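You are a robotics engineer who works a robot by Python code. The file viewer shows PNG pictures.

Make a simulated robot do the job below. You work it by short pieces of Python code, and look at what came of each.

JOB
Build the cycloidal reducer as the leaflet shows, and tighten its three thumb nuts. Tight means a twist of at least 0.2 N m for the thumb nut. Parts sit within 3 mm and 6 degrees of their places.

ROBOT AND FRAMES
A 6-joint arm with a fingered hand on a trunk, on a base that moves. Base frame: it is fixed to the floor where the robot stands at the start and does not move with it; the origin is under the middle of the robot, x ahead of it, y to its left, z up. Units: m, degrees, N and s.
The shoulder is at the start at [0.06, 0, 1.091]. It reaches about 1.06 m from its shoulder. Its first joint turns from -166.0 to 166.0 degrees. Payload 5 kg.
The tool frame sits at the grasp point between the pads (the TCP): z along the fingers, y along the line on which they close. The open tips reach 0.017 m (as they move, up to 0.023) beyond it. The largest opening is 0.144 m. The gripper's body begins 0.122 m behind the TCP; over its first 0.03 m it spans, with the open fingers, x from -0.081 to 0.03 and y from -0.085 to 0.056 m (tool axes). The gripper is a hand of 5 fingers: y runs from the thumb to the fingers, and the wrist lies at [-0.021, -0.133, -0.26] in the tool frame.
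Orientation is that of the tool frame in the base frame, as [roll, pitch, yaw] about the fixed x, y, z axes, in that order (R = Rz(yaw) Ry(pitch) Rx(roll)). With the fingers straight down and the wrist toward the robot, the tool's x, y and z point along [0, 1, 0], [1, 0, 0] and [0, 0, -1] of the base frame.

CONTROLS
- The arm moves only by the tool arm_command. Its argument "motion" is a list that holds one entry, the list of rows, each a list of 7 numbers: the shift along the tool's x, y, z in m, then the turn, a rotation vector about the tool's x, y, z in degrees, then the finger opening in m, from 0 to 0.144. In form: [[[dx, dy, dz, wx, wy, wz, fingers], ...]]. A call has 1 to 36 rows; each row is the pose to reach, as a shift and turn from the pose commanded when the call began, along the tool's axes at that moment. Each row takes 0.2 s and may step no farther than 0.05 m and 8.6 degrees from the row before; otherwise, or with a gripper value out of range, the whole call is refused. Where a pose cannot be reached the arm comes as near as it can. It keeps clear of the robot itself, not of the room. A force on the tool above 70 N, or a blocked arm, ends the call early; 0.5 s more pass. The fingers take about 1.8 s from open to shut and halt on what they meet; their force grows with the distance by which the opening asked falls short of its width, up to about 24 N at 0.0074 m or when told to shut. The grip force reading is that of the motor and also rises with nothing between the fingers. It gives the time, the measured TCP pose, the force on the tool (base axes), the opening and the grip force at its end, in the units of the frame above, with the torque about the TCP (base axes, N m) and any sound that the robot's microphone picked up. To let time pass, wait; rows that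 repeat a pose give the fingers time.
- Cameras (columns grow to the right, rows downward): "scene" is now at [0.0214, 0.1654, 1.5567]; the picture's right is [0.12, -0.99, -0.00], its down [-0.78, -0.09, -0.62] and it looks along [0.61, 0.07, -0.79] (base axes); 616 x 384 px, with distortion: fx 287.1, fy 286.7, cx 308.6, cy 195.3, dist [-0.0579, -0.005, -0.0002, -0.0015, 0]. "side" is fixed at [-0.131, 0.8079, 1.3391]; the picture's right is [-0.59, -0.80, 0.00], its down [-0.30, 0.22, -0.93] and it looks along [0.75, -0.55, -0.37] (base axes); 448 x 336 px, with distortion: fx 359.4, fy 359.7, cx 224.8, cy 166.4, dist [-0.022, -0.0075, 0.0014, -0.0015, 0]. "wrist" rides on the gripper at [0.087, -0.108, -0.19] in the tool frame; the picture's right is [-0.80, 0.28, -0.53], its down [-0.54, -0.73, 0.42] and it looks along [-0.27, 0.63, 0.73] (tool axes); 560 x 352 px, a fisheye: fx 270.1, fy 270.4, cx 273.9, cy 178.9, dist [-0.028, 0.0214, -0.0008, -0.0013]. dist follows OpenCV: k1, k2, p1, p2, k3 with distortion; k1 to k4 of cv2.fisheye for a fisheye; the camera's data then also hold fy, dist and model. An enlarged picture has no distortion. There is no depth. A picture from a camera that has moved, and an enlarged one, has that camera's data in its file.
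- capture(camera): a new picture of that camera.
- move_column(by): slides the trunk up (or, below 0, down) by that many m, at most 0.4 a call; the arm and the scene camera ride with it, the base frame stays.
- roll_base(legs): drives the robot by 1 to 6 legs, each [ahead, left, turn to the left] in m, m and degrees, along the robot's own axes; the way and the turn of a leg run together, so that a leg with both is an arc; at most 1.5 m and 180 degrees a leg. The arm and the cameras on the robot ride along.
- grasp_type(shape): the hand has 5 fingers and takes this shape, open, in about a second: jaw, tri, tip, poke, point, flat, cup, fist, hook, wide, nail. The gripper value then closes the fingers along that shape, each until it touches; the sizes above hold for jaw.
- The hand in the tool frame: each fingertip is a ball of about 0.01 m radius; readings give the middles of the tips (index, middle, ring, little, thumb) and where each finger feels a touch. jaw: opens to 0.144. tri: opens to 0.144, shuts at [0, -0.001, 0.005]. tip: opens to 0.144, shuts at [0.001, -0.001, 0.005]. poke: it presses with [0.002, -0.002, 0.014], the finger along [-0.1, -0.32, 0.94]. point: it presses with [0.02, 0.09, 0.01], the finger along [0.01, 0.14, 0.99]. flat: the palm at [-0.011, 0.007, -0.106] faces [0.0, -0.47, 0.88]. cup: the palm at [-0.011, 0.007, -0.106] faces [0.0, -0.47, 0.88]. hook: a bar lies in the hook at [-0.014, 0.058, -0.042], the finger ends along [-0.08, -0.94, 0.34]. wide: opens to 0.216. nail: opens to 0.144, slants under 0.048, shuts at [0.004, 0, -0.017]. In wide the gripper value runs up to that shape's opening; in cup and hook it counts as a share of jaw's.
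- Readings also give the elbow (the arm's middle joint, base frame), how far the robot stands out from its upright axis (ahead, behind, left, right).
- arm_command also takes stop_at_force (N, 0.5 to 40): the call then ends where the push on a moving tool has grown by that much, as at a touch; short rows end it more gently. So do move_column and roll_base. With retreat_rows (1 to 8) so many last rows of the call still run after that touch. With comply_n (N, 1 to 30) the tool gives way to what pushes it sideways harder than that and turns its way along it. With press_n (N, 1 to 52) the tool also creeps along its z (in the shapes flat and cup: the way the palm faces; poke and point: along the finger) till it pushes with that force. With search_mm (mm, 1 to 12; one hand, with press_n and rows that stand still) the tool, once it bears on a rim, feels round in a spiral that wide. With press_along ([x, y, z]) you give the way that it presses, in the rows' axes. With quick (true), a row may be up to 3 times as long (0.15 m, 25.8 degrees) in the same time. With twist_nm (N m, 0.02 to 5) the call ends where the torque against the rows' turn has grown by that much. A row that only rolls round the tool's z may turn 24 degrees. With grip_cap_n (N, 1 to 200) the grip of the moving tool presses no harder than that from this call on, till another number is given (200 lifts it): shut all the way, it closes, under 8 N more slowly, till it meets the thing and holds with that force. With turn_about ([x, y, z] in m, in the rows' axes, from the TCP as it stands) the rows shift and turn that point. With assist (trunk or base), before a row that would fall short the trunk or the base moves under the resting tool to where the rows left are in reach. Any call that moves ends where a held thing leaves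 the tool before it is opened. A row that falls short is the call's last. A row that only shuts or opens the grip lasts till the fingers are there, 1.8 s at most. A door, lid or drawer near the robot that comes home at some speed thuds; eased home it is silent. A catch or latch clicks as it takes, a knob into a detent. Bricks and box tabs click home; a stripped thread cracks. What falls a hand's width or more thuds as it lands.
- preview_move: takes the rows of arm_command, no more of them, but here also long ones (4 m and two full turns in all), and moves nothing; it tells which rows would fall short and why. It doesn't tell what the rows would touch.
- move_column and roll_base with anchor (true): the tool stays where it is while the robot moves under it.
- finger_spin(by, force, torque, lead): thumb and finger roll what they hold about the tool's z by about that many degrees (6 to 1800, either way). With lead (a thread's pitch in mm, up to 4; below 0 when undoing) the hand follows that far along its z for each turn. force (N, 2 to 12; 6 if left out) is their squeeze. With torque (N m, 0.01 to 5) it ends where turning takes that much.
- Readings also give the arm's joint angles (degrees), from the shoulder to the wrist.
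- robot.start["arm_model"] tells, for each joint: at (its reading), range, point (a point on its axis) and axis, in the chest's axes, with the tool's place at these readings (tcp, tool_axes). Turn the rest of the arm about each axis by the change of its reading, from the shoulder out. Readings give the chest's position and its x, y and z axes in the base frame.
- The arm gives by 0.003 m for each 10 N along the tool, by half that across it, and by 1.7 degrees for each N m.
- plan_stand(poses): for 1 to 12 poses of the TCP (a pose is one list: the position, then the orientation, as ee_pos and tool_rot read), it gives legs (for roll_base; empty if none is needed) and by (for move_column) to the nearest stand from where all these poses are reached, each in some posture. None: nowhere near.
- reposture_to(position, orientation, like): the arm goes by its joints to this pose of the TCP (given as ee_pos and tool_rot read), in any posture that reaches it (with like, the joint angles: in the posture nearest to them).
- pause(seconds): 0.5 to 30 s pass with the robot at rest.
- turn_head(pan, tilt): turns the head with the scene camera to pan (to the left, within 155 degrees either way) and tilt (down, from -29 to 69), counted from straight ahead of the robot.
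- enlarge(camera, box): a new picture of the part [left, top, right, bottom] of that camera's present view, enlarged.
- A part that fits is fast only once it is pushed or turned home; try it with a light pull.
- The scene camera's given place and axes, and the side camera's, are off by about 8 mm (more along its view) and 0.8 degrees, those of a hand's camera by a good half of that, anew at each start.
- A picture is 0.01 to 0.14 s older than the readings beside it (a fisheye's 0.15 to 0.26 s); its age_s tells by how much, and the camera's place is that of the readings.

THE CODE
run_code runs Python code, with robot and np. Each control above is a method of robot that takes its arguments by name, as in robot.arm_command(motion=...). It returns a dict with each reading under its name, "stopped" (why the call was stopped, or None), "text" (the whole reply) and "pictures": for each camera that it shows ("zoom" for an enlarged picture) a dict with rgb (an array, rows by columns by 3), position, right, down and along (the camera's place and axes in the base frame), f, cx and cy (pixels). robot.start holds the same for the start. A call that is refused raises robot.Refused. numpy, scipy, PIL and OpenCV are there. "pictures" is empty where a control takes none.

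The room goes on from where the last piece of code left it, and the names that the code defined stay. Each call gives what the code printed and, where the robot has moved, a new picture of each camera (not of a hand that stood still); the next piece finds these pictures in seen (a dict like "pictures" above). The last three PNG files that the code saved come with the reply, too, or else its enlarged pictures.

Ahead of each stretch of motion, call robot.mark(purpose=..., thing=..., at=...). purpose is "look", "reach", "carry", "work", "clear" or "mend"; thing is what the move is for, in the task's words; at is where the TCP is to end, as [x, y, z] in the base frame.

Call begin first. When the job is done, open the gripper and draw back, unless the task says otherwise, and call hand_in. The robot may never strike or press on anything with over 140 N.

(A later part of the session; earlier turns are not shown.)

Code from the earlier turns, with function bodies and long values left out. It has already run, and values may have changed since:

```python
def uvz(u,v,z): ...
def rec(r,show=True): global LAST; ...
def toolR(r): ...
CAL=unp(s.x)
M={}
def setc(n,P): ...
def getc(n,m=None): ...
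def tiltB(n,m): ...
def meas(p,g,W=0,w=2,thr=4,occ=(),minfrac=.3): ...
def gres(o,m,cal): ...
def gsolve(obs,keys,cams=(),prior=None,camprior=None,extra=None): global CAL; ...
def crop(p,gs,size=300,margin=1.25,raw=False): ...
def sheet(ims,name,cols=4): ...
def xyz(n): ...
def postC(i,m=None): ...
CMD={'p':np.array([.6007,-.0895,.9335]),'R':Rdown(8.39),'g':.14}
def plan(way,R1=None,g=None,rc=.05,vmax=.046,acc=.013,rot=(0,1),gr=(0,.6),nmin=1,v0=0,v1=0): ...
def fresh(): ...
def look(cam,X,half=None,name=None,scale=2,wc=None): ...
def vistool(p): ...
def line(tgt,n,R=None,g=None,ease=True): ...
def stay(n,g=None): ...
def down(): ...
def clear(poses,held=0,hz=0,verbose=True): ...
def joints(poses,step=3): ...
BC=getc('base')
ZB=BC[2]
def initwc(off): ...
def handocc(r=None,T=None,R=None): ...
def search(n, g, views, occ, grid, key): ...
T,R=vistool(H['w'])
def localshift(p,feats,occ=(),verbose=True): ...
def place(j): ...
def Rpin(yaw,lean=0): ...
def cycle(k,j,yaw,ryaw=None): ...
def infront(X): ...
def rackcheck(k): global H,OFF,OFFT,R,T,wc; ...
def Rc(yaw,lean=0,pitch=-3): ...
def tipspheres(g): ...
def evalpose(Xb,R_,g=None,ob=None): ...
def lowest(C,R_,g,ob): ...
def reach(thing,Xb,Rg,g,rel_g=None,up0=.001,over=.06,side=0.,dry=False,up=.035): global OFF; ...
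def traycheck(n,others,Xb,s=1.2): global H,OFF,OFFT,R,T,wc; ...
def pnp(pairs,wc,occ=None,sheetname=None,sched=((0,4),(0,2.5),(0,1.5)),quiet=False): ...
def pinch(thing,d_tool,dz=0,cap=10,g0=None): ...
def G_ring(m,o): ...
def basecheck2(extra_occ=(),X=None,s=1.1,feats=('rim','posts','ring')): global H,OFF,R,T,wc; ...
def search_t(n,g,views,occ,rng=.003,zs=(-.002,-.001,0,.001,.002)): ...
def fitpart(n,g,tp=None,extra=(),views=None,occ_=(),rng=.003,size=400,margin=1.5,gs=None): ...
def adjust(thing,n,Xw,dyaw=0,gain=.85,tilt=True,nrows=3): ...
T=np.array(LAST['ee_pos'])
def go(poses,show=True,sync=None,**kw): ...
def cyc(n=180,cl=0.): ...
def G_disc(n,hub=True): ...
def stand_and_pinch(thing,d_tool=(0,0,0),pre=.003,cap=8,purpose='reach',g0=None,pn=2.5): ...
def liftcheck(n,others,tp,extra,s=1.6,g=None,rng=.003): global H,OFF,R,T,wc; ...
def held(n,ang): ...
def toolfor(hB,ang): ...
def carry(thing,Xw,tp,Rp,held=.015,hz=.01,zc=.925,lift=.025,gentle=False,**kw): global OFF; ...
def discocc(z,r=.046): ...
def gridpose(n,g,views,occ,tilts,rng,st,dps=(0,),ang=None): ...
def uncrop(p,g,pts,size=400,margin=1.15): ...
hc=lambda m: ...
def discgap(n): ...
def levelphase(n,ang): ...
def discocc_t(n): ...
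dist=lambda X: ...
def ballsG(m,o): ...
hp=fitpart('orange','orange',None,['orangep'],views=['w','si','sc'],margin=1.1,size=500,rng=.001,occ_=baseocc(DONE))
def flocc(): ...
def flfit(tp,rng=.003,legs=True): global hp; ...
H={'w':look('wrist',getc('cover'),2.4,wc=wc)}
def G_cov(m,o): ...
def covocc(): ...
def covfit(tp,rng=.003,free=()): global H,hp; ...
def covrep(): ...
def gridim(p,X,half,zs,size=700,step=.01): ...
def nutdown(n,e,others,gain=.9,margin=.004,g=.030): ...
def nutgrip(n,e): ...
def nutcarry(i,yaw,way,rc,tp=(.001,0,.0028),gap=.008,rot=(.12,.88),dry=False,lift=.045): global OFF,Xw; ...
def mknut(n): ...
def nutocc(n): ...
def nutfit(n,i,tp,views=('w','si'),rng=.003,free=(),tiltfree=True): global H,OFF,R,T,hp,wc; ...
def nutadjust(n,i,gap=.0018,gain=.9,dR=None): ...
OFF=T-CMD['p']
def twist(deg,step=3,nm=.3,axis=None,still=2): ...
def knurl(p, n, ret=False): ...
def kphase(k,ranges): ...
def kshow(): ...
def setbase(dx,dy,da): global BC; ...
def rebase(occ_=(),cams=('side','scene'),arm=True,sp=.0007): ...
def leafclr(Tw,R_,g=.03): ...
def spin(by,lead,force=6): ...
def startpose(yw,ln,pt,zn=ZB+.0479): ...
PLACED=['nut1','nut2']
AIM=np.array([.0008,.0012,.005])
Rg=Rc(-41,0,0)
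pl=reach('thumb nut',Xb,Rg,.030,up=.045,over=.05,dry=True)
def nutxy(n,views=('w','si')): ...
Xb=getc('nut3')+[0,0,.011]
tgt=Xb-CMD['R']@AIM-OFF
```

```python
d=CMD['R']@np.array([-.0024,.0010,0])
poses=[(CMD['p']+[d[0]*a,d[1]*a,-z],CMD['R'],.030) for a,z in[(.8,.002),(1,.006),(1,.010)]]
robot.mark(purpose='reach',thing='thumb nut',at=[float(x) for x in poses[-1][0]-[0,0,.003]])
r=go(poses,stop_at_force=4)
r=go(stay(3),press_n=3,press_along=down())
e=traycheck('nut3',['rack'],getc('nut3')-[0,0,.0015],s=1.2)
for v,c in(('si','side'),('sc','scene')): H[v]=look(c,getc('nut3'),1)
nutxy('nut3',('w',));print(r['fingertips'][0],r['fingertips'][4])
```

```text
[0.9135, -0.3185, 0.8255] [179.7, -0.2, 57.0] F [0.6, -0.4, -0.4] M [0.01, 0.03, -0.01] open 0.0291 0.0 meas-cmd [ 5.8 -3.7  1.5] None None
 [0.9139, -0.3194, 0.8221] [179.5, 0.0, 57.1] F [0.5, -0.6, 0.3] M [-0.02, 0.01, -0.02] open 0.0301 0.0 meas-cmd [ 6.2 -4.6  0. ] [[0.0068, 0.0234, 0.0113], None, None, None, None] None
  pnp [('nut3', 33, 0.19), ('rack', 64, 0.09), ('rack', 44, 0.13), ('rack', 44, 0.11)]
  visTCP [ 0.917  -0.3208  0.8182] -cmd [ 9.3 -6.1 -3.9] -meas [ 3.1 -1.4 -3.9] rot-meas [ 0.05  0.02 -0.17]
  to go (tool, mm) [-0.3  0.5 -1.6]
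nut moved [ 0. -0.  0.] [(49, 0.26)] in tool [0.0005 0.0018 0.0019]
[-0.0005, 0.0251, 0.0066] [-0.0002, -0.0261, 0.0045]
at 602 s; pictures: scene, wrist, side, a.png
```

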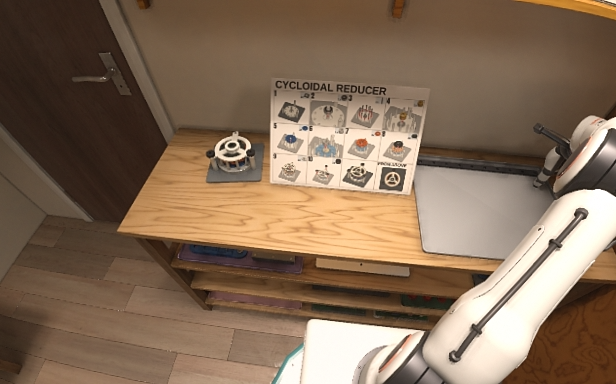

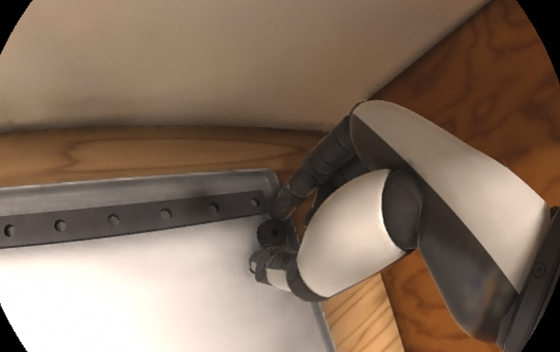

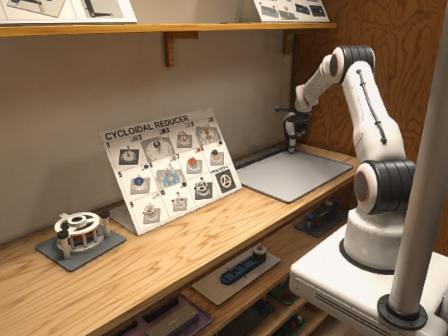

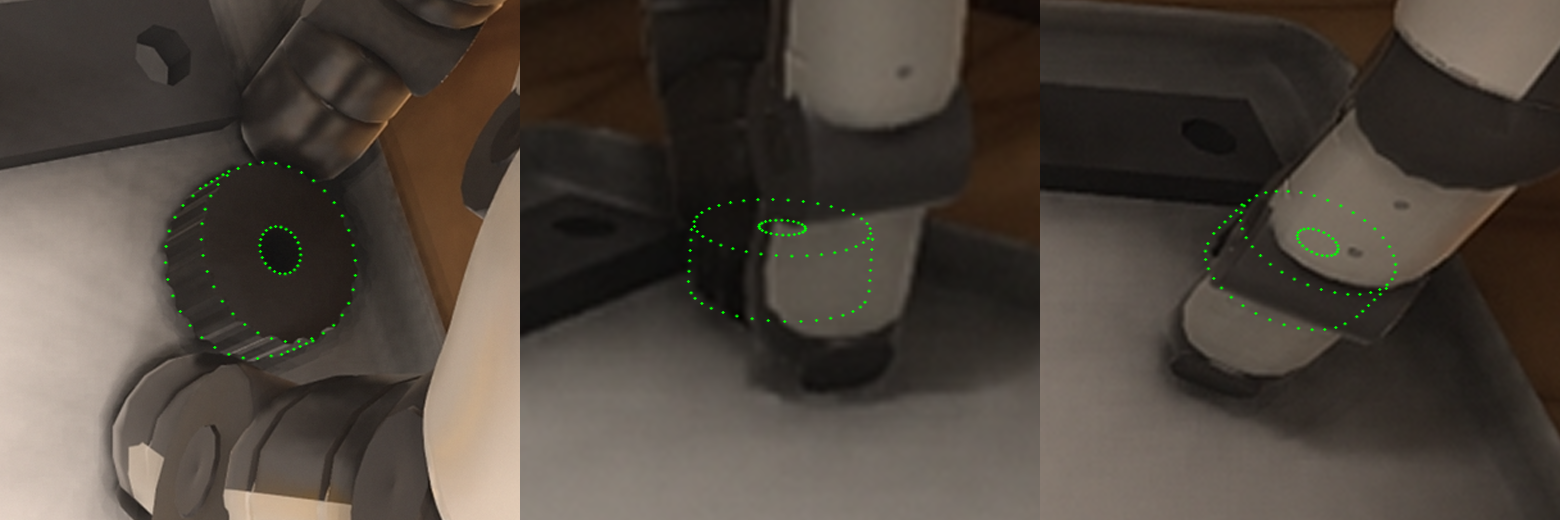

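```python
d=CMD['R']@np.array([-.0013,.0015,0]);tgt=CMD['p']+[d[0],d[1],0]
robot.mark(purpose='reach',thing='thumb nut',at=[float(x) for x in tgt])
r=go([(tgt,CMD['R'],.026)]*4,press_n=3,press_along=down())
e=traycheck('nut3',['rack'],getc('nut3')-[0,0,.0015],s=1.2)
for v,c in(('si','side'),('sc','scene')): H[v]=look(c,getc('nut3'),1)
nutxy('nut3',('w',));print(r['fingertips'][0],r['fingertips'][4])
```

```text
[0.9146, -0.319, 0.8216] [179.5, 0.0, 57.1] F [0.0, 0.1, 4.1] M [0.0, -0.01, 0.01] open 0.0276 6.2 meas-cmd [ 6.3 -2.3  0. ] [[0.0023, 0.0171, 0.0097], None, None, None, [0.0026, -0.0177, 0.0089]] None
  pnp [('nut3', 12, 0.48), ('rack', 63, 0.1), ('rack', 45, 0.1), ('rack', 45, 0.1)]
  visTCP [ 0.9179 -0.3212  0.8171] -cmd [ 9.6 -4.6 -4.5] -meas [ 3.3 -2.2 -4.5] rot-meas [ 0.01  0.01 -0.14]
  to go (tool, mm) [-0.5 -0.4 -2.7]
nut moved [-1.1  1.1  0. ] [(45, 0.24)] in tool [ 0.0006 -0.0007  0.0008]
[-0.0003, 0.0212, 0.0053] [-0.0002, -0.0221, 0.003]
at 603 s; pictures: scene, wrist, side, a.png
```

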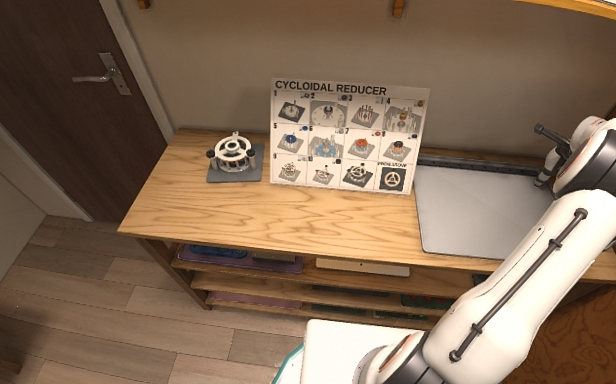

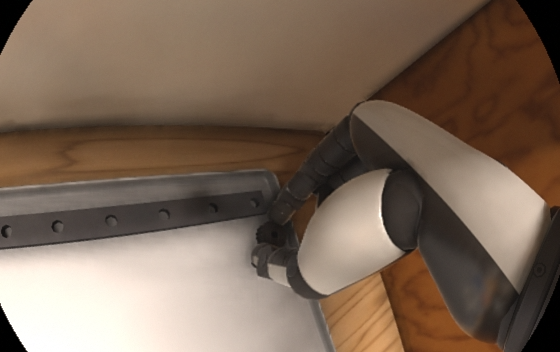

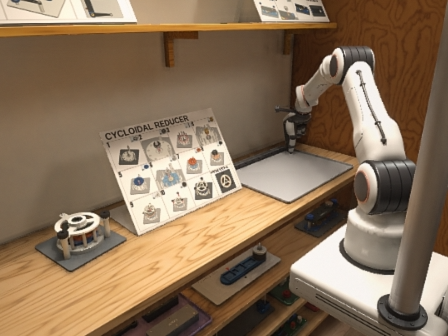

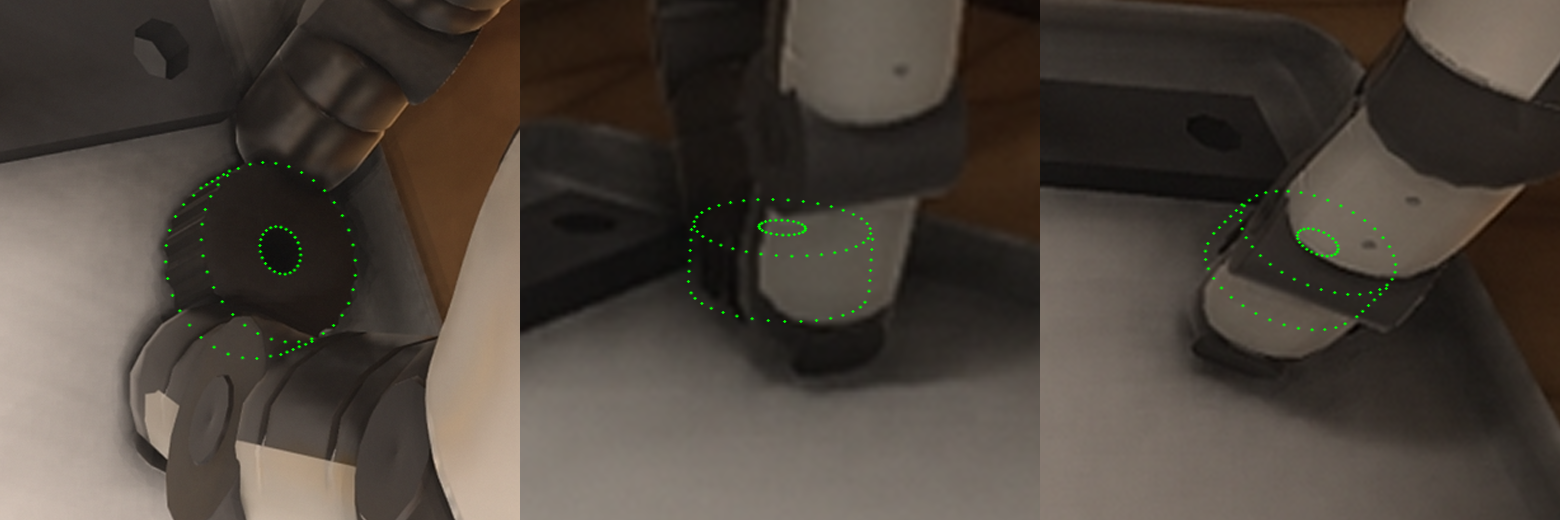

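```python
d=CMD['R']@np.array([-.0013,0,0]);tgt=CMD['p']+[d[0],d[1],0]
robot.mark(purpose='reach',thing='thumb nut',at=[float(x) for x in tgt])
r=go([(CMD['p'].copy(),CMD['R'],.0292),(tgt,CMD['R'],.0292),(tgt,CMD['R'],0.),(tgt,CMD['R'],0.)],press_n=2.5,press_along=down(),grip_cap_n=5)
e=traycheck('nut3',['rack'],getc('nut3')-[0,0,.0015],s=1.2)
for v,c in(('si','side'),('sc','scene')): H[v]=look(c,getc('nut3'),1)
nutxy('nut3',('w',));print(r['fingertips'][0],r['fingertips'][4])
h=R.T@(getc('nut3')-T);cam=np.array([.087,-.108,-.19]);print('at z=3mm',cam+(h-cam)*(.003+.19)/(h[2]+.19))
```

```text
[0.9127, -0.3207, 0.8214] [179.5, -0.2, 57.1] F [0.1, 0.6, 3.7] M [0.04, 0.01, 0.02] open 0.0256 5.0 meas-cmd [ 5.1 -2.9  0. ] [[0.0013, 0.0161, 0.0076], None, None, None, [0.0029, -0.018, 0.0105]] None
  pnp [('nut3', 14, 0.57), ('rack', 66, 0.08), ('rack', 42, 0.1), ('rack', 42, 0.09)]
  visTCP [ 0.9166 -0.32    0.817 ] -cmd [ 9.  -2.2 -4.4] -meas [ 3.9  0.7 -4.4] rot-meas [ 0.02  0.01 -0.11]
  to go (tool, mm) [-0.5 -0.1 -2.8]
nut moved [-1.1  1.4  0. ] [(42, 0.27)] in tool [ 0.0009 -0.0006  0.0007]
[-0.0003, 0.0212, 0.0053] [0.0015, -0.022, 0.0043]
at z=3mm [-0.0002  0.0007  0.003 ]
at 605 s; pictures: scene, wrist, side, a.png
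```

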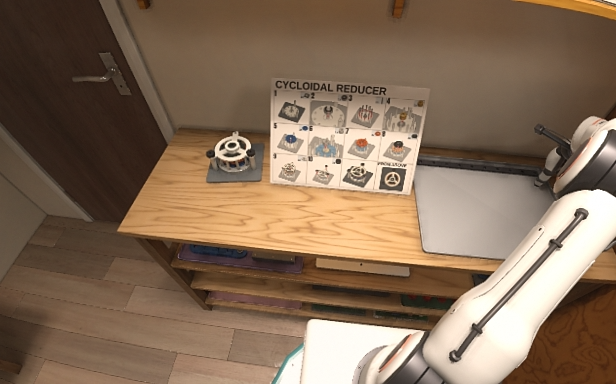

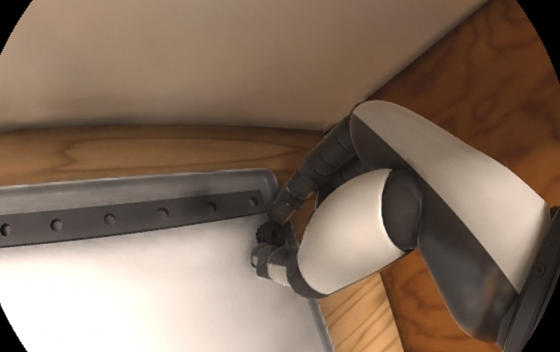

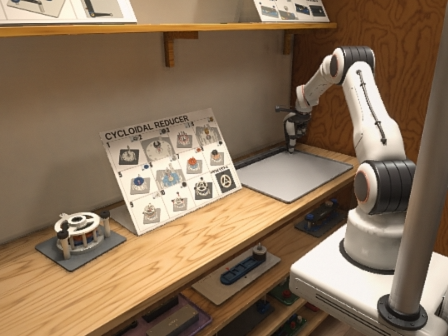

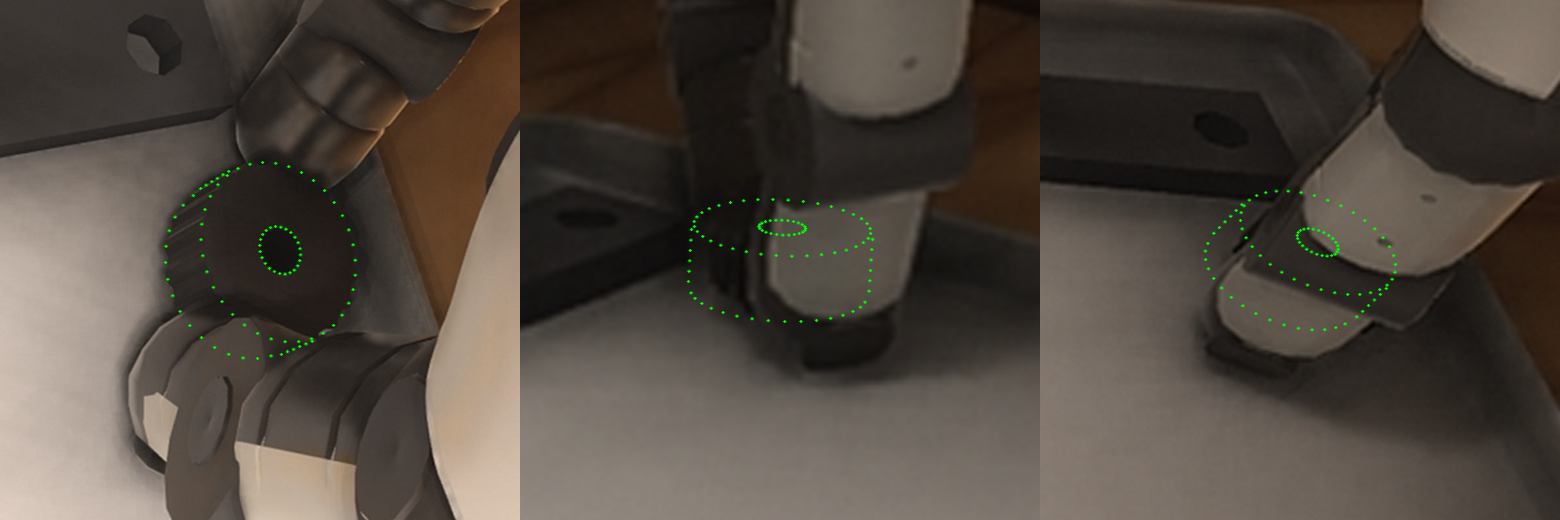

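```python
poses=[(CMD['p']+[-.001*k,.0005*k,z],CMD['R'],0.) for k,z in enumerate((.0015,.005,.012,.020,.020))];poses[-1]=poses[-2]
robot.mark(purpose='carry',thing='thumb nut',at=[float(x) for x in poses[-1][0]])
r=go(poses);print(r['fingertips'][0],r['fingertips'][4])
fresh();wc=initwc(getc('off'));T=np.array(LAST['ee_pos'])+getc('off');R=toolR(LAST);setc('nut3',T+R@np.array([0,0,.003]))
H={'w':look('wrist',getc('nut3'),1.2,wc=wc)};T,R=vistool(H['w'])
for v,c in(('si','side'),('sc','scene')): H[v]=look(c,getc('nut3'),1)
nutxy('nut3',('w',))
h=R.T@(getc('nut3')-T);print('at z=3mm',cam+(h-cam)*(.003+.19)/(h[2]+.19))
```

```text
[0.9103, -0.319, 0.8389] [179.7, -0.2, 57.1] F [0.2, -0.7, 0.2] M [-0.01, 0.01, 0.0] open 0.0244 2.6 meas-cmd [ 5.7 -2.7 -2.5] [[-0.0003, 0.0126, 0.0053], None, None, None, [0.0006, -0.0123, 0.0043]] None
[0.0009, 0.0225, 0.0054] [-0.0003, -0.0218, 0.0047]
nut moved [ 0.6 -0.7  0. ] [(40, 0.34)] in tool [-0.0002  0.0009  0.003 ]
at z=3mm [-0.0002  0.0009  0.003 ]
at 606 s; pictures: scene, wrist, side, a.png
```

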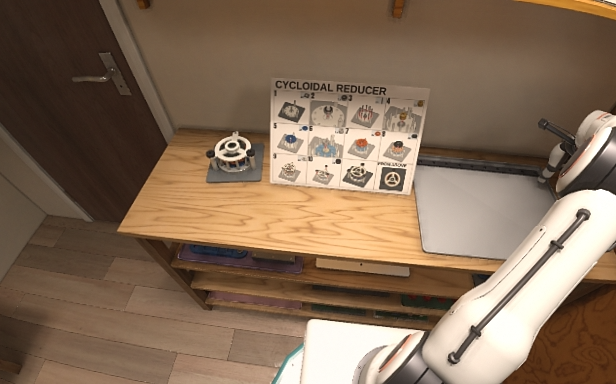

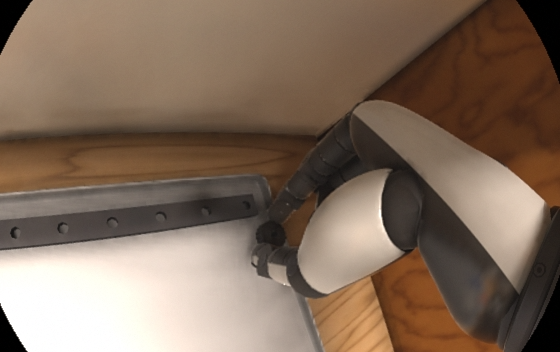

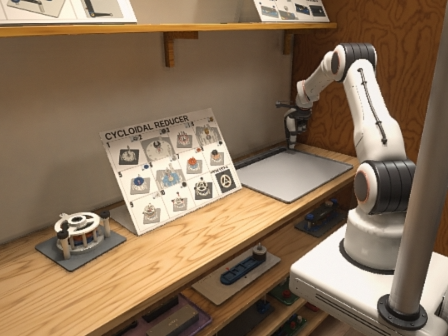

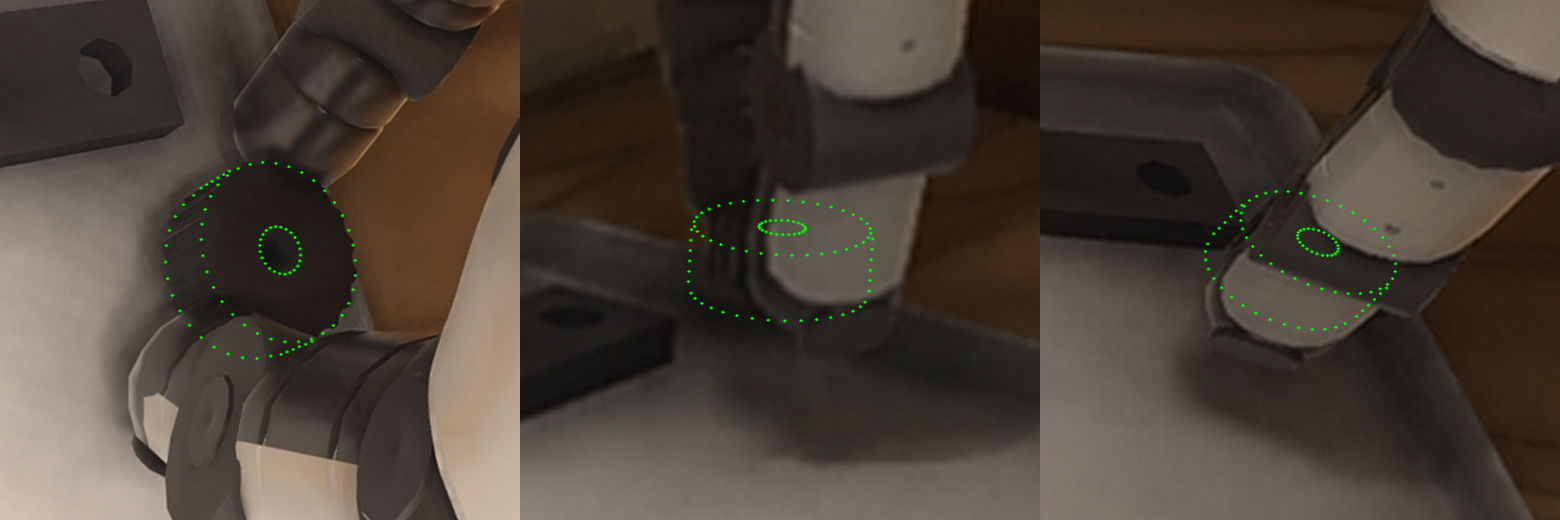

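```python
for yw in(-20,-10,0,10):
    print(yw,[evalpose(postC(0)+[0,0,.017],Rc(yw,0,pt))[:22] for pt in(0,4,7)])
Rp=Rc(-5,0,0);tp=np.array([0,.0005,.003]);Xw=postC(0)+[0,0,.0116+.010+.014]
OFF=np.array([.0055,0,-.004]);tgt=Xw-Rp@tp-OFF;p0=CMD['p'].copy()
pl=plan([p0+[-.02,.01,.04],uvz(.69,-.06,.915),uvz(.70,.52,.94),np.r_[tgt[:2],.94],tgt],Rp,rc=[.025,.18,.16,.025],rot=(.1,.9),acc=.010)
c=clear(pl,.013,.016);Q=joints(pl);print(len(pl),np.round(Q[:,4]))
```

```text
-20 ['leaf 44 wall 26 right ', 'leaf 43 wall 19 right ', 'leaf 43 wall 14 right ']
-10 ['leaf 50 wall 26 right ', 'leaf 51 wall 19 right ', 'leaf 51 wall 13 right ']
0 ['leaf 53 wall 26 right ', 'leaf 53 wall 20 right ', 'leaf 53 wall 15 right ']
10 ['leaf 49 wall 17 right ', 'leaf 49 wall 10 right ', 'leaf 50 wall 4 right 1']
clear leaflet 0.047 (row 26, sphere 0) wall 0.027 right 0.061
J6 min 24, J4 53..136, max step [ 7.  7. 10.  5.  3.  6.] err 0.0 end [-43.  47.  55. -51.  65.  44.]
31 [32. 33. 33. 31. 28. 26. 25. 24. 25. 26. 28. 30. 33. 36. 40. 43. 46. 49. 51. 53. 56. 58. 60. 62. 64. 64. 66. 68. 68. 66. 65.]
at 606 s; pictures: none, as the robot has not moved
```

```python
robot.mark(purpose='carry',thing='thumb nut',at=[float(x) for x in tgt])
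r=go(pl+[pl[-1]]*2);print(r['fingertips'][0],r['fingertips'][4])
setc('off',[.003,.0007,-.002]);M['nut3tx']=M['nut3ty']=0
nutfit('nut3',0,tp,views=('w','si'),rng=.004)
```

```text
[0.8122, 0.6552, 0.8985] [179.7, 0.1, 93.4] F [-0.3, 0.8, -0.4] M [0.01, 0.02, -0.02] open 0.0188 3.2 meas-cmd [ 6.4 -4.  -4.3] [[-0.0004, 0.014, 0.0047], None, None, None, [0.0017, -0.0113, 0.0051]] None
[0.0009, 0.0225, 0.0054] [0.0009, -0.0212, 0.0034]
  pnp [('rim', 33, 0.14), ('posts', 8, 0.18), ('ring', 3, 0.71)]
  visTCP [0.814  0.6571 0.8965] -cmd [ 8.3 -2.1 -6.3] -meas [ 1.8  1.9 -2. ] rot-meas [ 0.01  0.01 -0.02]
  SHIFT scene [-0.4  -0.86] 0.13
  fit [('w125', 55, 0.32), ('side', 4, 0.76)] pos-BC mm [68.2 19.4 77.3] tilt [3.4 0.1] [] in tool [ 0.0014 -0.0001  0.0011]
top-stud [ 2.1  -0.75 23.69] bottom-stud [ 1.27 -0.78  9.72] tool tilt [-0.29  0.07]
at 614 s; pictures: scene, wrist, side, a.png
```

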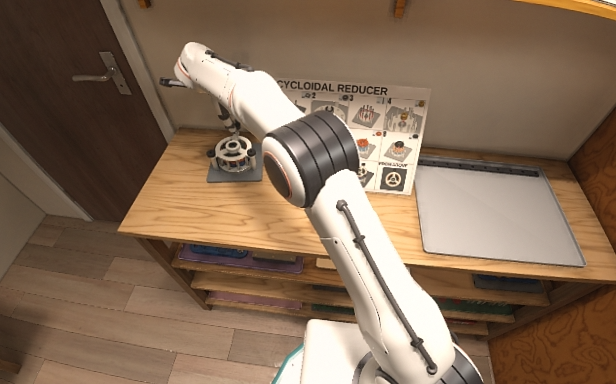

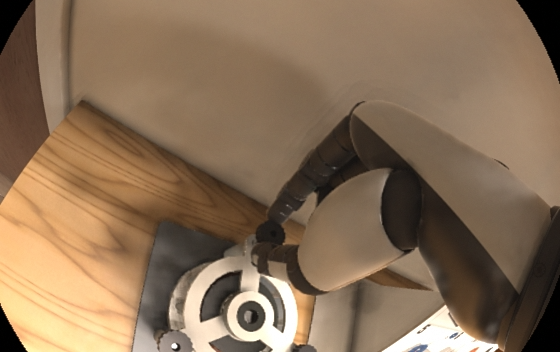

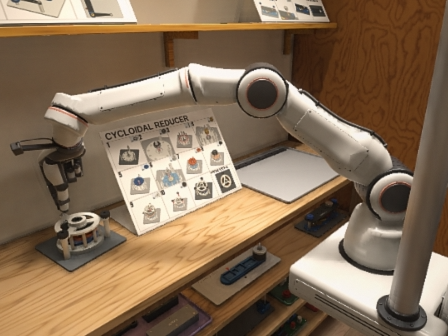

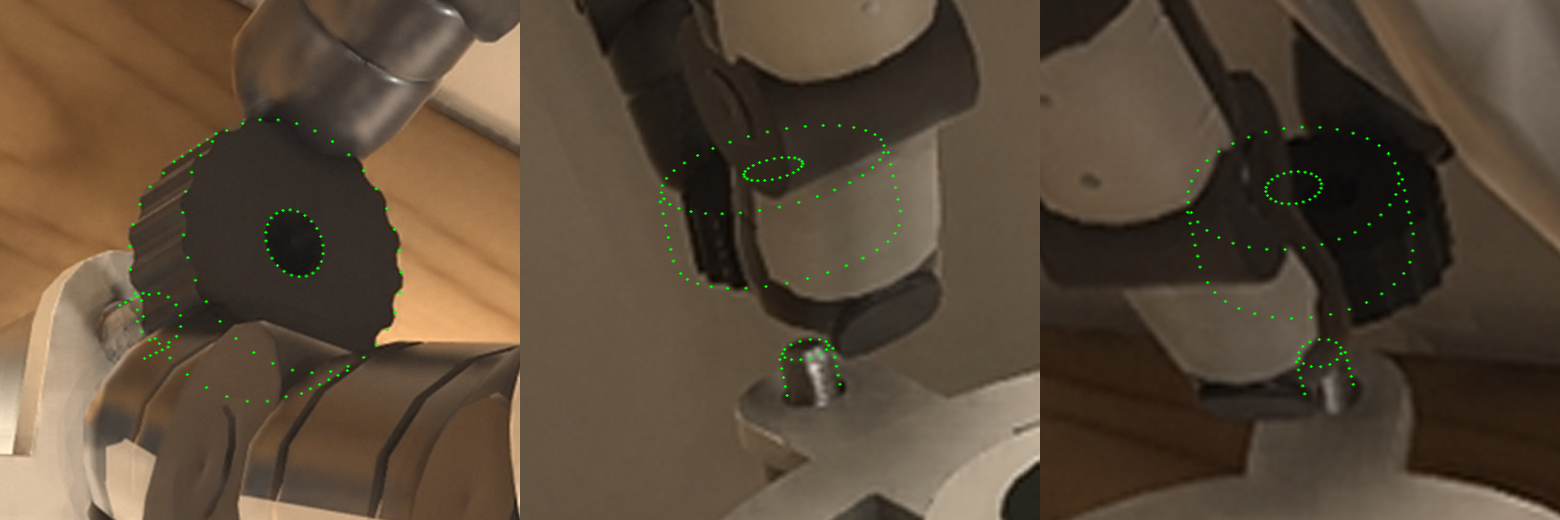

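```python
def nutfitA(n,i,tp,rng=.002,views=('w','si','sc')):
    global H,wc,T,R,OFF,hp
    fresh();wc=initwc(getc('off'));T=np.array(LAST['ee_pos'])+getc('off');R=toolR(LAST)
    if tp is not None: setc(n,T+R@np.array(tp))
    X=postC(i)+[0,0,.018];Xm=(X+BC+[0,0,.04])/2
    H={'w':look('wrist',X,1.1,wc=wc),'base':look('wrist',BC+[0.02,0.005,.047],2.0,wc=wc),'si':look('side',Xm,1.15),'sc':look('scene',Xm,1.15)}
    no=nutocc(n)+sum([nutocc(k) for k in PLACED],[]);stack=covocc()+flocc()+discocc(.028)+discocc(.012)
    T,R=pnp([(H['base'],'cov')],wc,occ=handocc()+no)
    setc('off',T-LAST['ee_pos']);OFF=T-CMD['p']
    o=handocc(T=T,R=R)+no
    for v in('si','sc'): H[v]['occ']=[];localshift(H[v],['cov'],o)
    hp=fitpart(n,n+'h',tp,[],views=list(views),margin=1.8,size=520,rng=rng,gs=[n+'h','stud%d'%i])
    z=tiltB(n,M)[:,2];C=getc(n);S=postC(i)+[0,0,.0116]
    print('top-stud',np.round((C-S)*1e3,2),'bottom-stud',np.round((C-z*.014-S)*1e3,2),'tool tilt',np.round(np.degrees(-R[:2,2]),2))
    sheet([crop(H['base'],['cov','posts'],700,1.1)],'b.png')
M['nut3tx']=M['nut3ty']=0;setc('off',[.003,-.001,-.002])
nutfitA('nut3',0,tp,rng=.003)
```

```text
  pnp [('cov', 144, 0.32)]
  visTCP [0.8139 0.6574 0.8977] -cmd [ 8.2 -1.8 -5. ] -meas [ 1.7  2.2 -0.8] rot-meas [-0.04  0.01 -0.05]
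  SHIFT scene [ 0.12 -0.62] 0.14
  fit [('w126', 10, 0.28), ('side', 15, 0.11), ('scene', 34, 0.13)] pos-BC mm [71.3 16.7 74.8] tilt [1.4 0.7] [] in tool [-0.0018  0.0028  0.0047]
top-stud [ 5.13 -3.5  21.25] bottom-stud [ 4.79 -3.66  7.26] tool tilt [-0.3   0.13]
at 614 s; pictures: a.png, b.png
```

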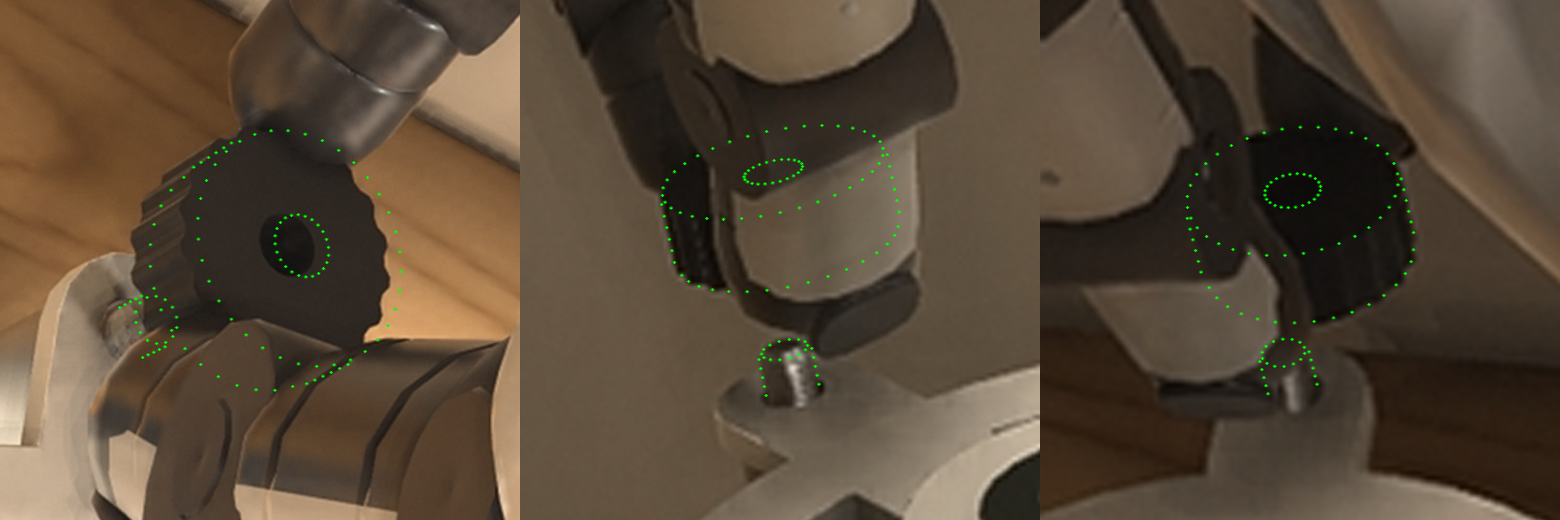

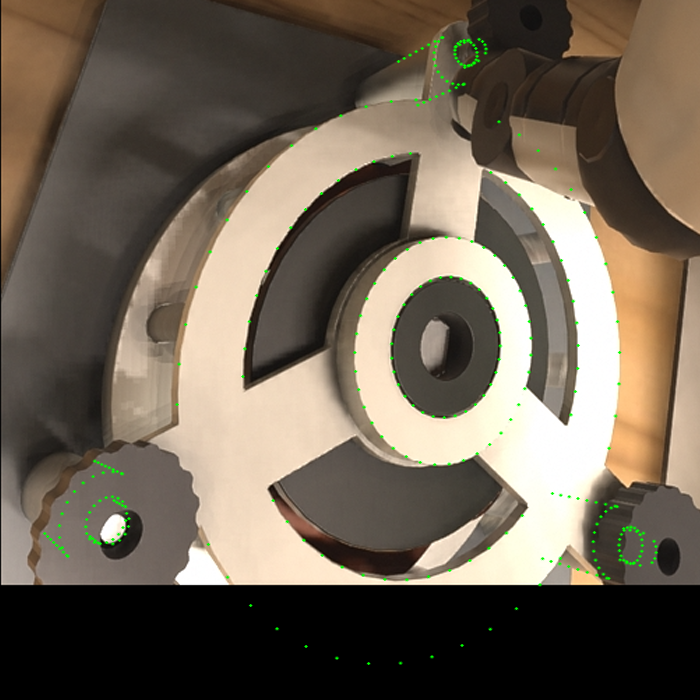

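```python
def nutfitS(n,i,tp,rng=.002):
    global H,wc,T,R,OFF,hp
    fresh();setc('off',[.0036,.0004,-.0023]);wc=initwc(getc('off'));T=np.array(LAST['ee_pos'])+getc('off');R=toolR(LAST)
    if tp is not None: setc(n,T+R@np.array(tp))
    X=postC(i)+[0,0,.018];Xm=(X+BC+[0,0,.04])/2
    H={'w':look('wrist',X,1.1,wc=wc),'si':look('side',Xm,1.15),'sc':look('scene',Xm,1.15)}
    o=handocc(T=T,R=R)+nutocc(n)+sum([nutocc(k) for k in PLACED],[])
    for v in('si','sc'): H[v]['occ']=[];localshift(H[v],['cov'],o)
    M[n+'tx']=M[n+'ty']=0;occ=[(a,b,r_*.85) for a,b,r_ in handocc(T=T,R=R)]
    search_t(n,n+'h',['si','sc'],occ,rng);pr={k:(M[k],.0015) for k in xyz(n)}
    for w in(3,2,1.5):
        obs=[x for x in(meas(H[v],n+'h',0,w,2.,occ,.1) for v in('si','sc')) if x is not None and len(x['e'])]
        sd=gsolve(obs,xyz(n),prior=pr)
    C=getc(n);S=postC(i)+[0,0,.0116];OFF=T-CMD['p'];hp=R.T@(C-T)
    print([(len(x['e']),round(float(np.median(np.abs(gres(x,M,CAL)))),2)) for x in obs],'bottom-stud',np.round((C-[0,0,.014]-S)*1e3,2),'sd',[round(float(sd[k])*1e3,2) for k in xyz(n)],'in tool (nominal)',hp)
    sheet([crop(H[v],[n+'h','stud%d'%i],520,1.8) for v in('w','si','sc')],'a.png',3)
nutfitS('nut3',0,(0,.0008,.003))
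r=nutadjust('nut3',0,gap=.0022,gain=.92)
nutfitS('nut3',0,(0,.0008,.003))
```

```text
SHIFT scene [ 0.12 -0.62] 0.14
[(19, 0.18), (33, 0.18)] bottom-stud [ 5.   -3.49  7.41] sd [0.14, 0.06, 0.11] in tool (nominal) [0.0001 0.0009 0.003 ]
 [0.8064, 0.6598, 0.8939] [179.7, 0.1, 93.4] F [-0.1, 1.4, -0.7] M [-0.01, 0.03, 0.0] open 0.0188 2.3 meas-cmd [ 5.2 -2.6 -3.6] [[-0.0001, 0.015, 0.0063], None, None, None, [0.0013, -0.0113, 0.0047]] None
[(17, 0.16), (34, 0.13)] bottom-stud [-0.32  0.95  1.69] sd [0.14, 0.06, 0.11] in tool (nominal) [-0.0001  0.0014  0.0042]
at 615 s; pictures: scene, wrist, side, a.png
```

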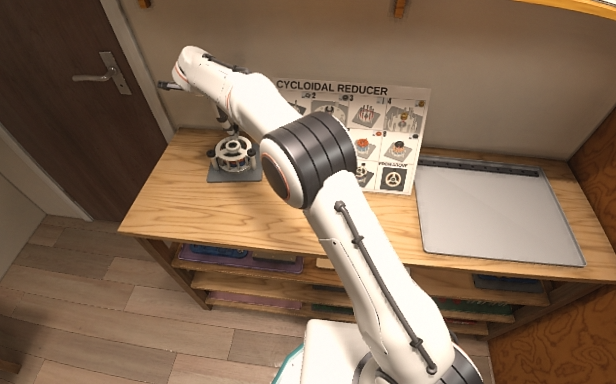

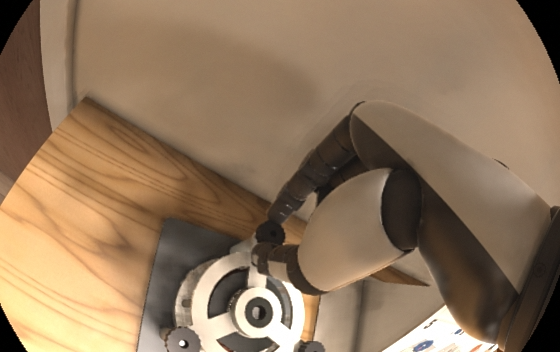

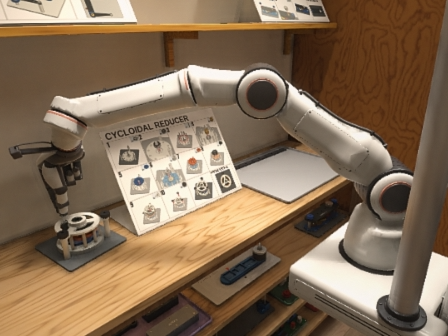

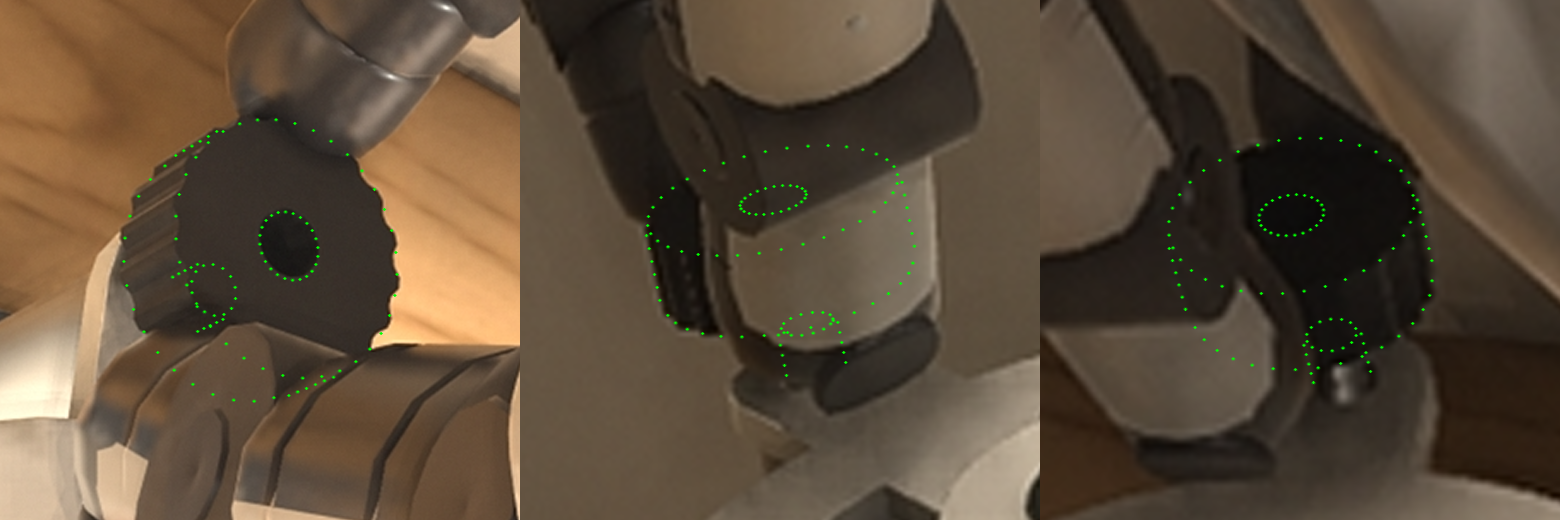

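```python
d=np.array([.0001,-.0009,0])
poses=[(CMD['p']+d*a-[0,0,z],CMD['R'],0.) for a,z in[(1,0.0002),(1,.001),(1,.0025),(1,.004),(1,.0055)]]
robot.mark(purpose='carry',thing='thumb nut',at=[float(x) for x in poses[-1][0]])
r=go(poses,stop_at_force=1.8)
nutfitS('nut3',0,(0,.0008,.003))
```

```text
stopped in row 5: the force on the tool changed by as much as was aske [0.8068, 0.6577, 0.8903] [179.7, 0.2, 93.4] F [0.6, 1.1, -0.9] M [0.01, -0.02, 0.01] open 0.0187 3.3 meas-cmd [ 5.5 -3.8  0. ] [[0.0004, 0.0137, 0.0065], None, None, None, [0.0008, -0.0113, 0.0054]] None
  SHIFT scene [ 0.29 -0.67] 0.12
[(22, 0.23), (27, 0.11)] bottom-stud [ 0.07  0.26 -2.41] sd [0.15, 0.06, 0.11] in tool (nominal) [0.0013 0.0015 0.0047]
at 616 s; pictures: scene, wrist, side, a.png
```

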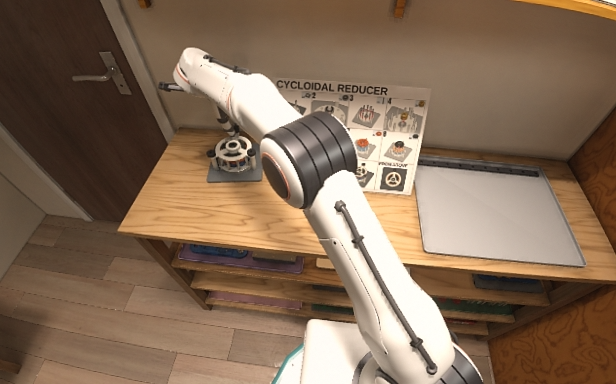

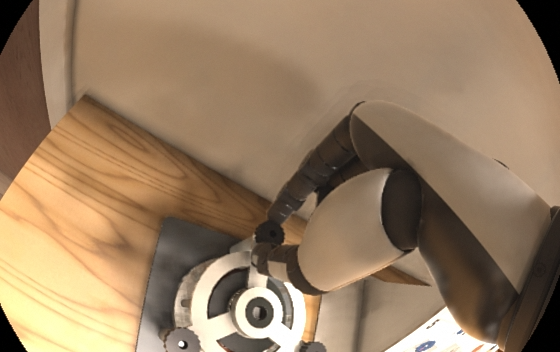

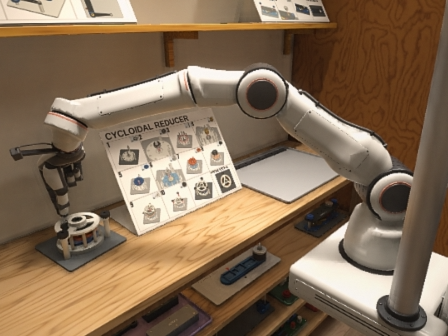

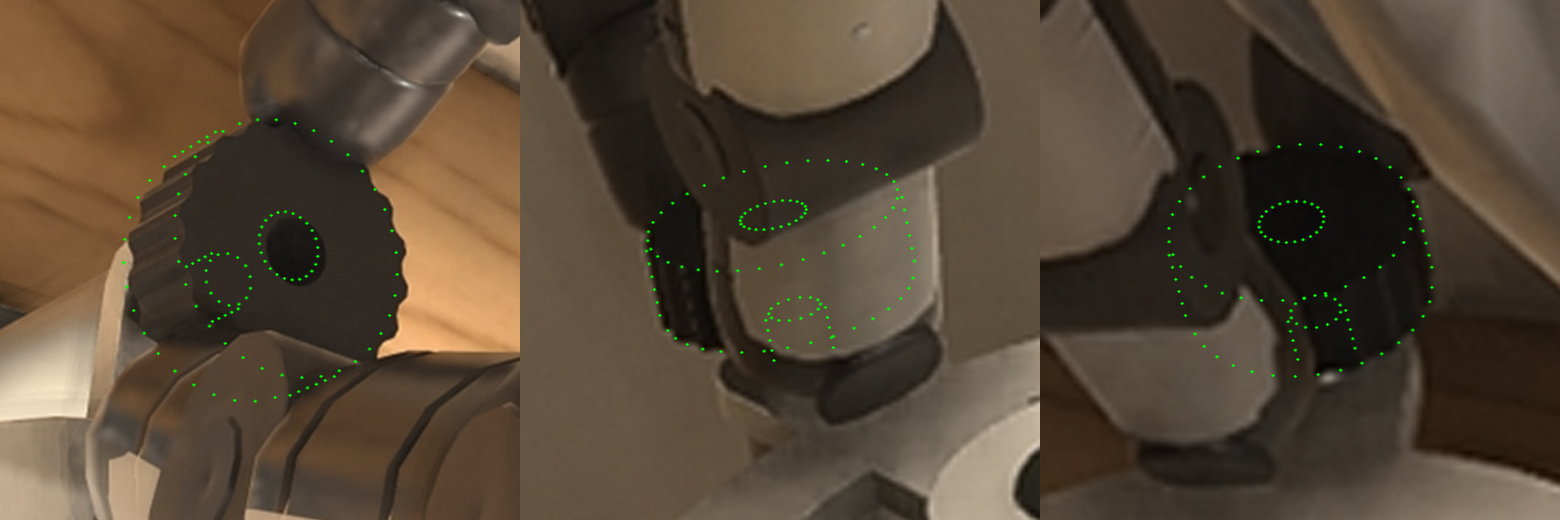

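```python
r=spin(900,1.5)
nutfitS('nut3',0,(0,.0008,.003))
```

```text
{'stopped': None, 't': 656.0, 'ee_pos': [0.8094, 0.6586, 0.8855], 'tool_rot': [179.7, 0.2, 93.4], 'contact_force': [1.1, 0.3, -0.6], 'moment': [0.0, 0.01, -0.01], 'opening': 0.0243, 'fingers rolled': 899.0, 'strokes': 20, 'touch': None, 'sound': None} [0.0089, 0.0239, 0.0067] [-0.008, -0.0228, 0.0045] dz -4.8
[(35, 0.41), (16, 0.16)] bottom-stud [ 0.11  0.23 -6.19] sd [0.17, 0.06, 0.12] in tool (nominal) [ 0.0006 -0.0011  0.0036]
at 656 s; pictures: scene, wrist, side, a.png
```

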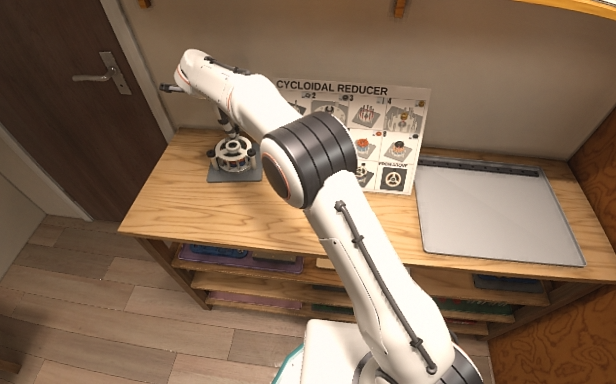

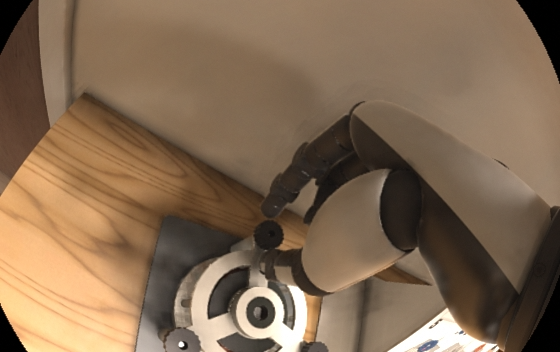

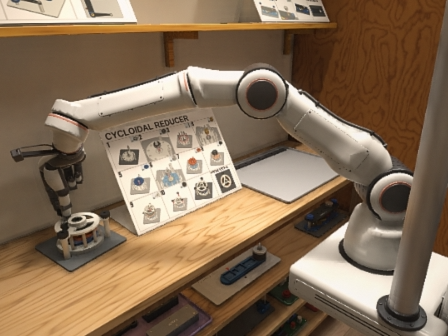

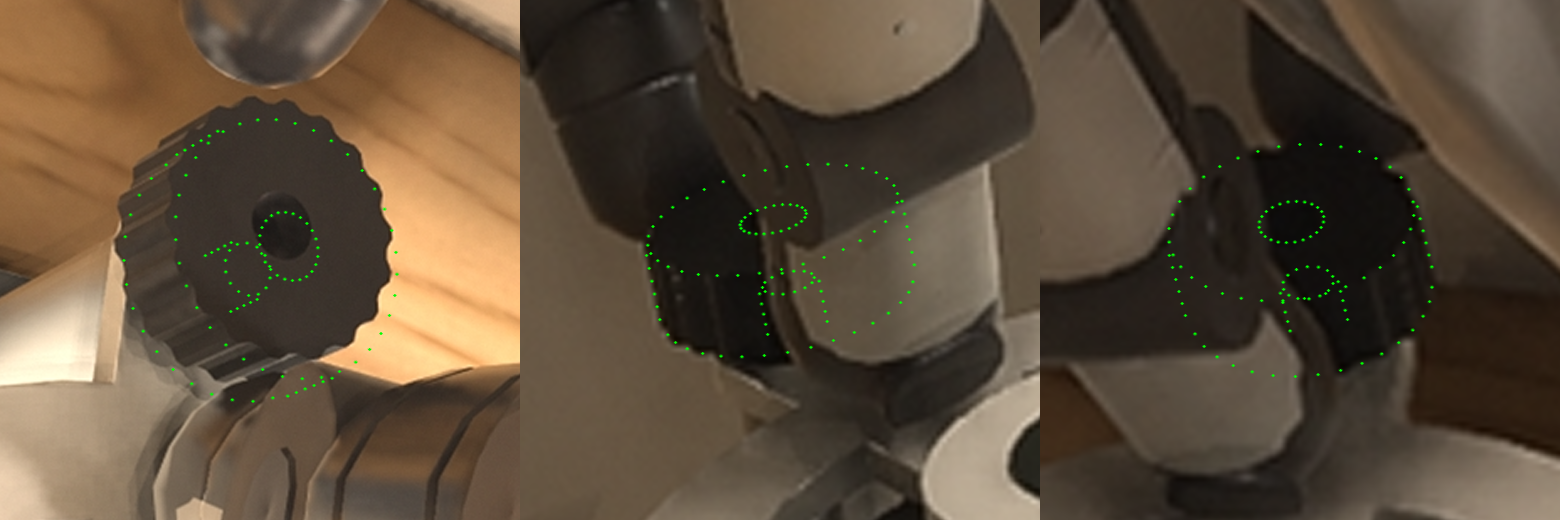

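```python
def nutw(n,z=None):
    # nut's place in the tool frame from the wrist picture alone, at a known height
    global T
    C=getc(n).copy();occ=[(a,b,r_*.9) for a,b,r_ in handocc(T=T,R=R)]
    search(n,n+'h',['w'],occ,[{n+'x':C[0]+x,n+'y':C[1]+y} for x in np.linspace(-.003,.003,13) for y in np.linspace(-.003,.003,13)],None)
    for w in(3,2,1.5):
        obs=[meas(H['w'],n+'h',0,w,2.,occ,.1)];gsolve(obs,[n+'x',n+'y'],prior={})
    k=knurl(H['w'],n);d=getc(n)-C;h=R.T@(getc(n)-T);print('wrist: in tool',h,'res',round(float(np.median(np.abs(gres(obs[0],M,CAL)))),2))
    setc(n,C);T=T-d;return h,k
h,k=nutw('nut3');K=[k];OFF=T-CMD['p']
N=getc('nut3').copy();tn=np.array([0,-.027,.0177]);zn=(T+R@tn)[2];print('thumb nail at',(zn-ZB)*1e3)
Rt=Rc(-5,0,5);Tt=N-Rt@np.array([.0005,-.0003,.0052]);Tt[2]=zn-(Rt@tn)[2];pc=Tt-OFF
print(np.round((pc-CMD['p'])*1e3,1),[round(float(N[2]-(Tt+Rt@np.array(c))[2])*1e3,1) for c in((.001,.02,.0056),(0,-.021,.0044))])
robot.mark(purpose='work',thing='thumb nut',at=[float(x) for x in pc])
r=go(line(pc,2,Rt,.028)+[(pc,Rt,.028)]*2);print(r['fingertips'][0],r['fingertips'][4])
nutfitS('nut3',0,None,rng=.001);h,k=nutw('nut3');print('thumb nail at',((T+R@tn)[2]-ZB)*1e3)
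```

```text
wrist: in tool [0.002  0.0004 0.0036] res 0.29
thumb nail at 47.19456729715499
[ 1.1  1.5 -2.6] [6.3, 1.5]
 [0.8094, 0.6594, 0.8847] [-175.4, 0.3, 93.3] F [0.3, 0.0, 0.7] M [-0.01, -0.01, 0.0] open 0.0247 0.1 meas-cmd [ 7.1 -3.7  0.7] None None
[0.0009, 0.0241, 0.0063] [0.0002, -0.0249, 0.0046]
[(18, 0.23), (30, 0.17)] bottom-stud [-0.    0.28 -6.25] sd [0.17, 0.06, 0.12] in tool (nominal) [-0.0002 -0.001   0.003 ]
wrist: in tool [-0.0004 -0.0008  0.003 ] res 0.44
thumb nail at 48.75818397064635
at 657 s; pictures: scene, wrist, side, a.png
```

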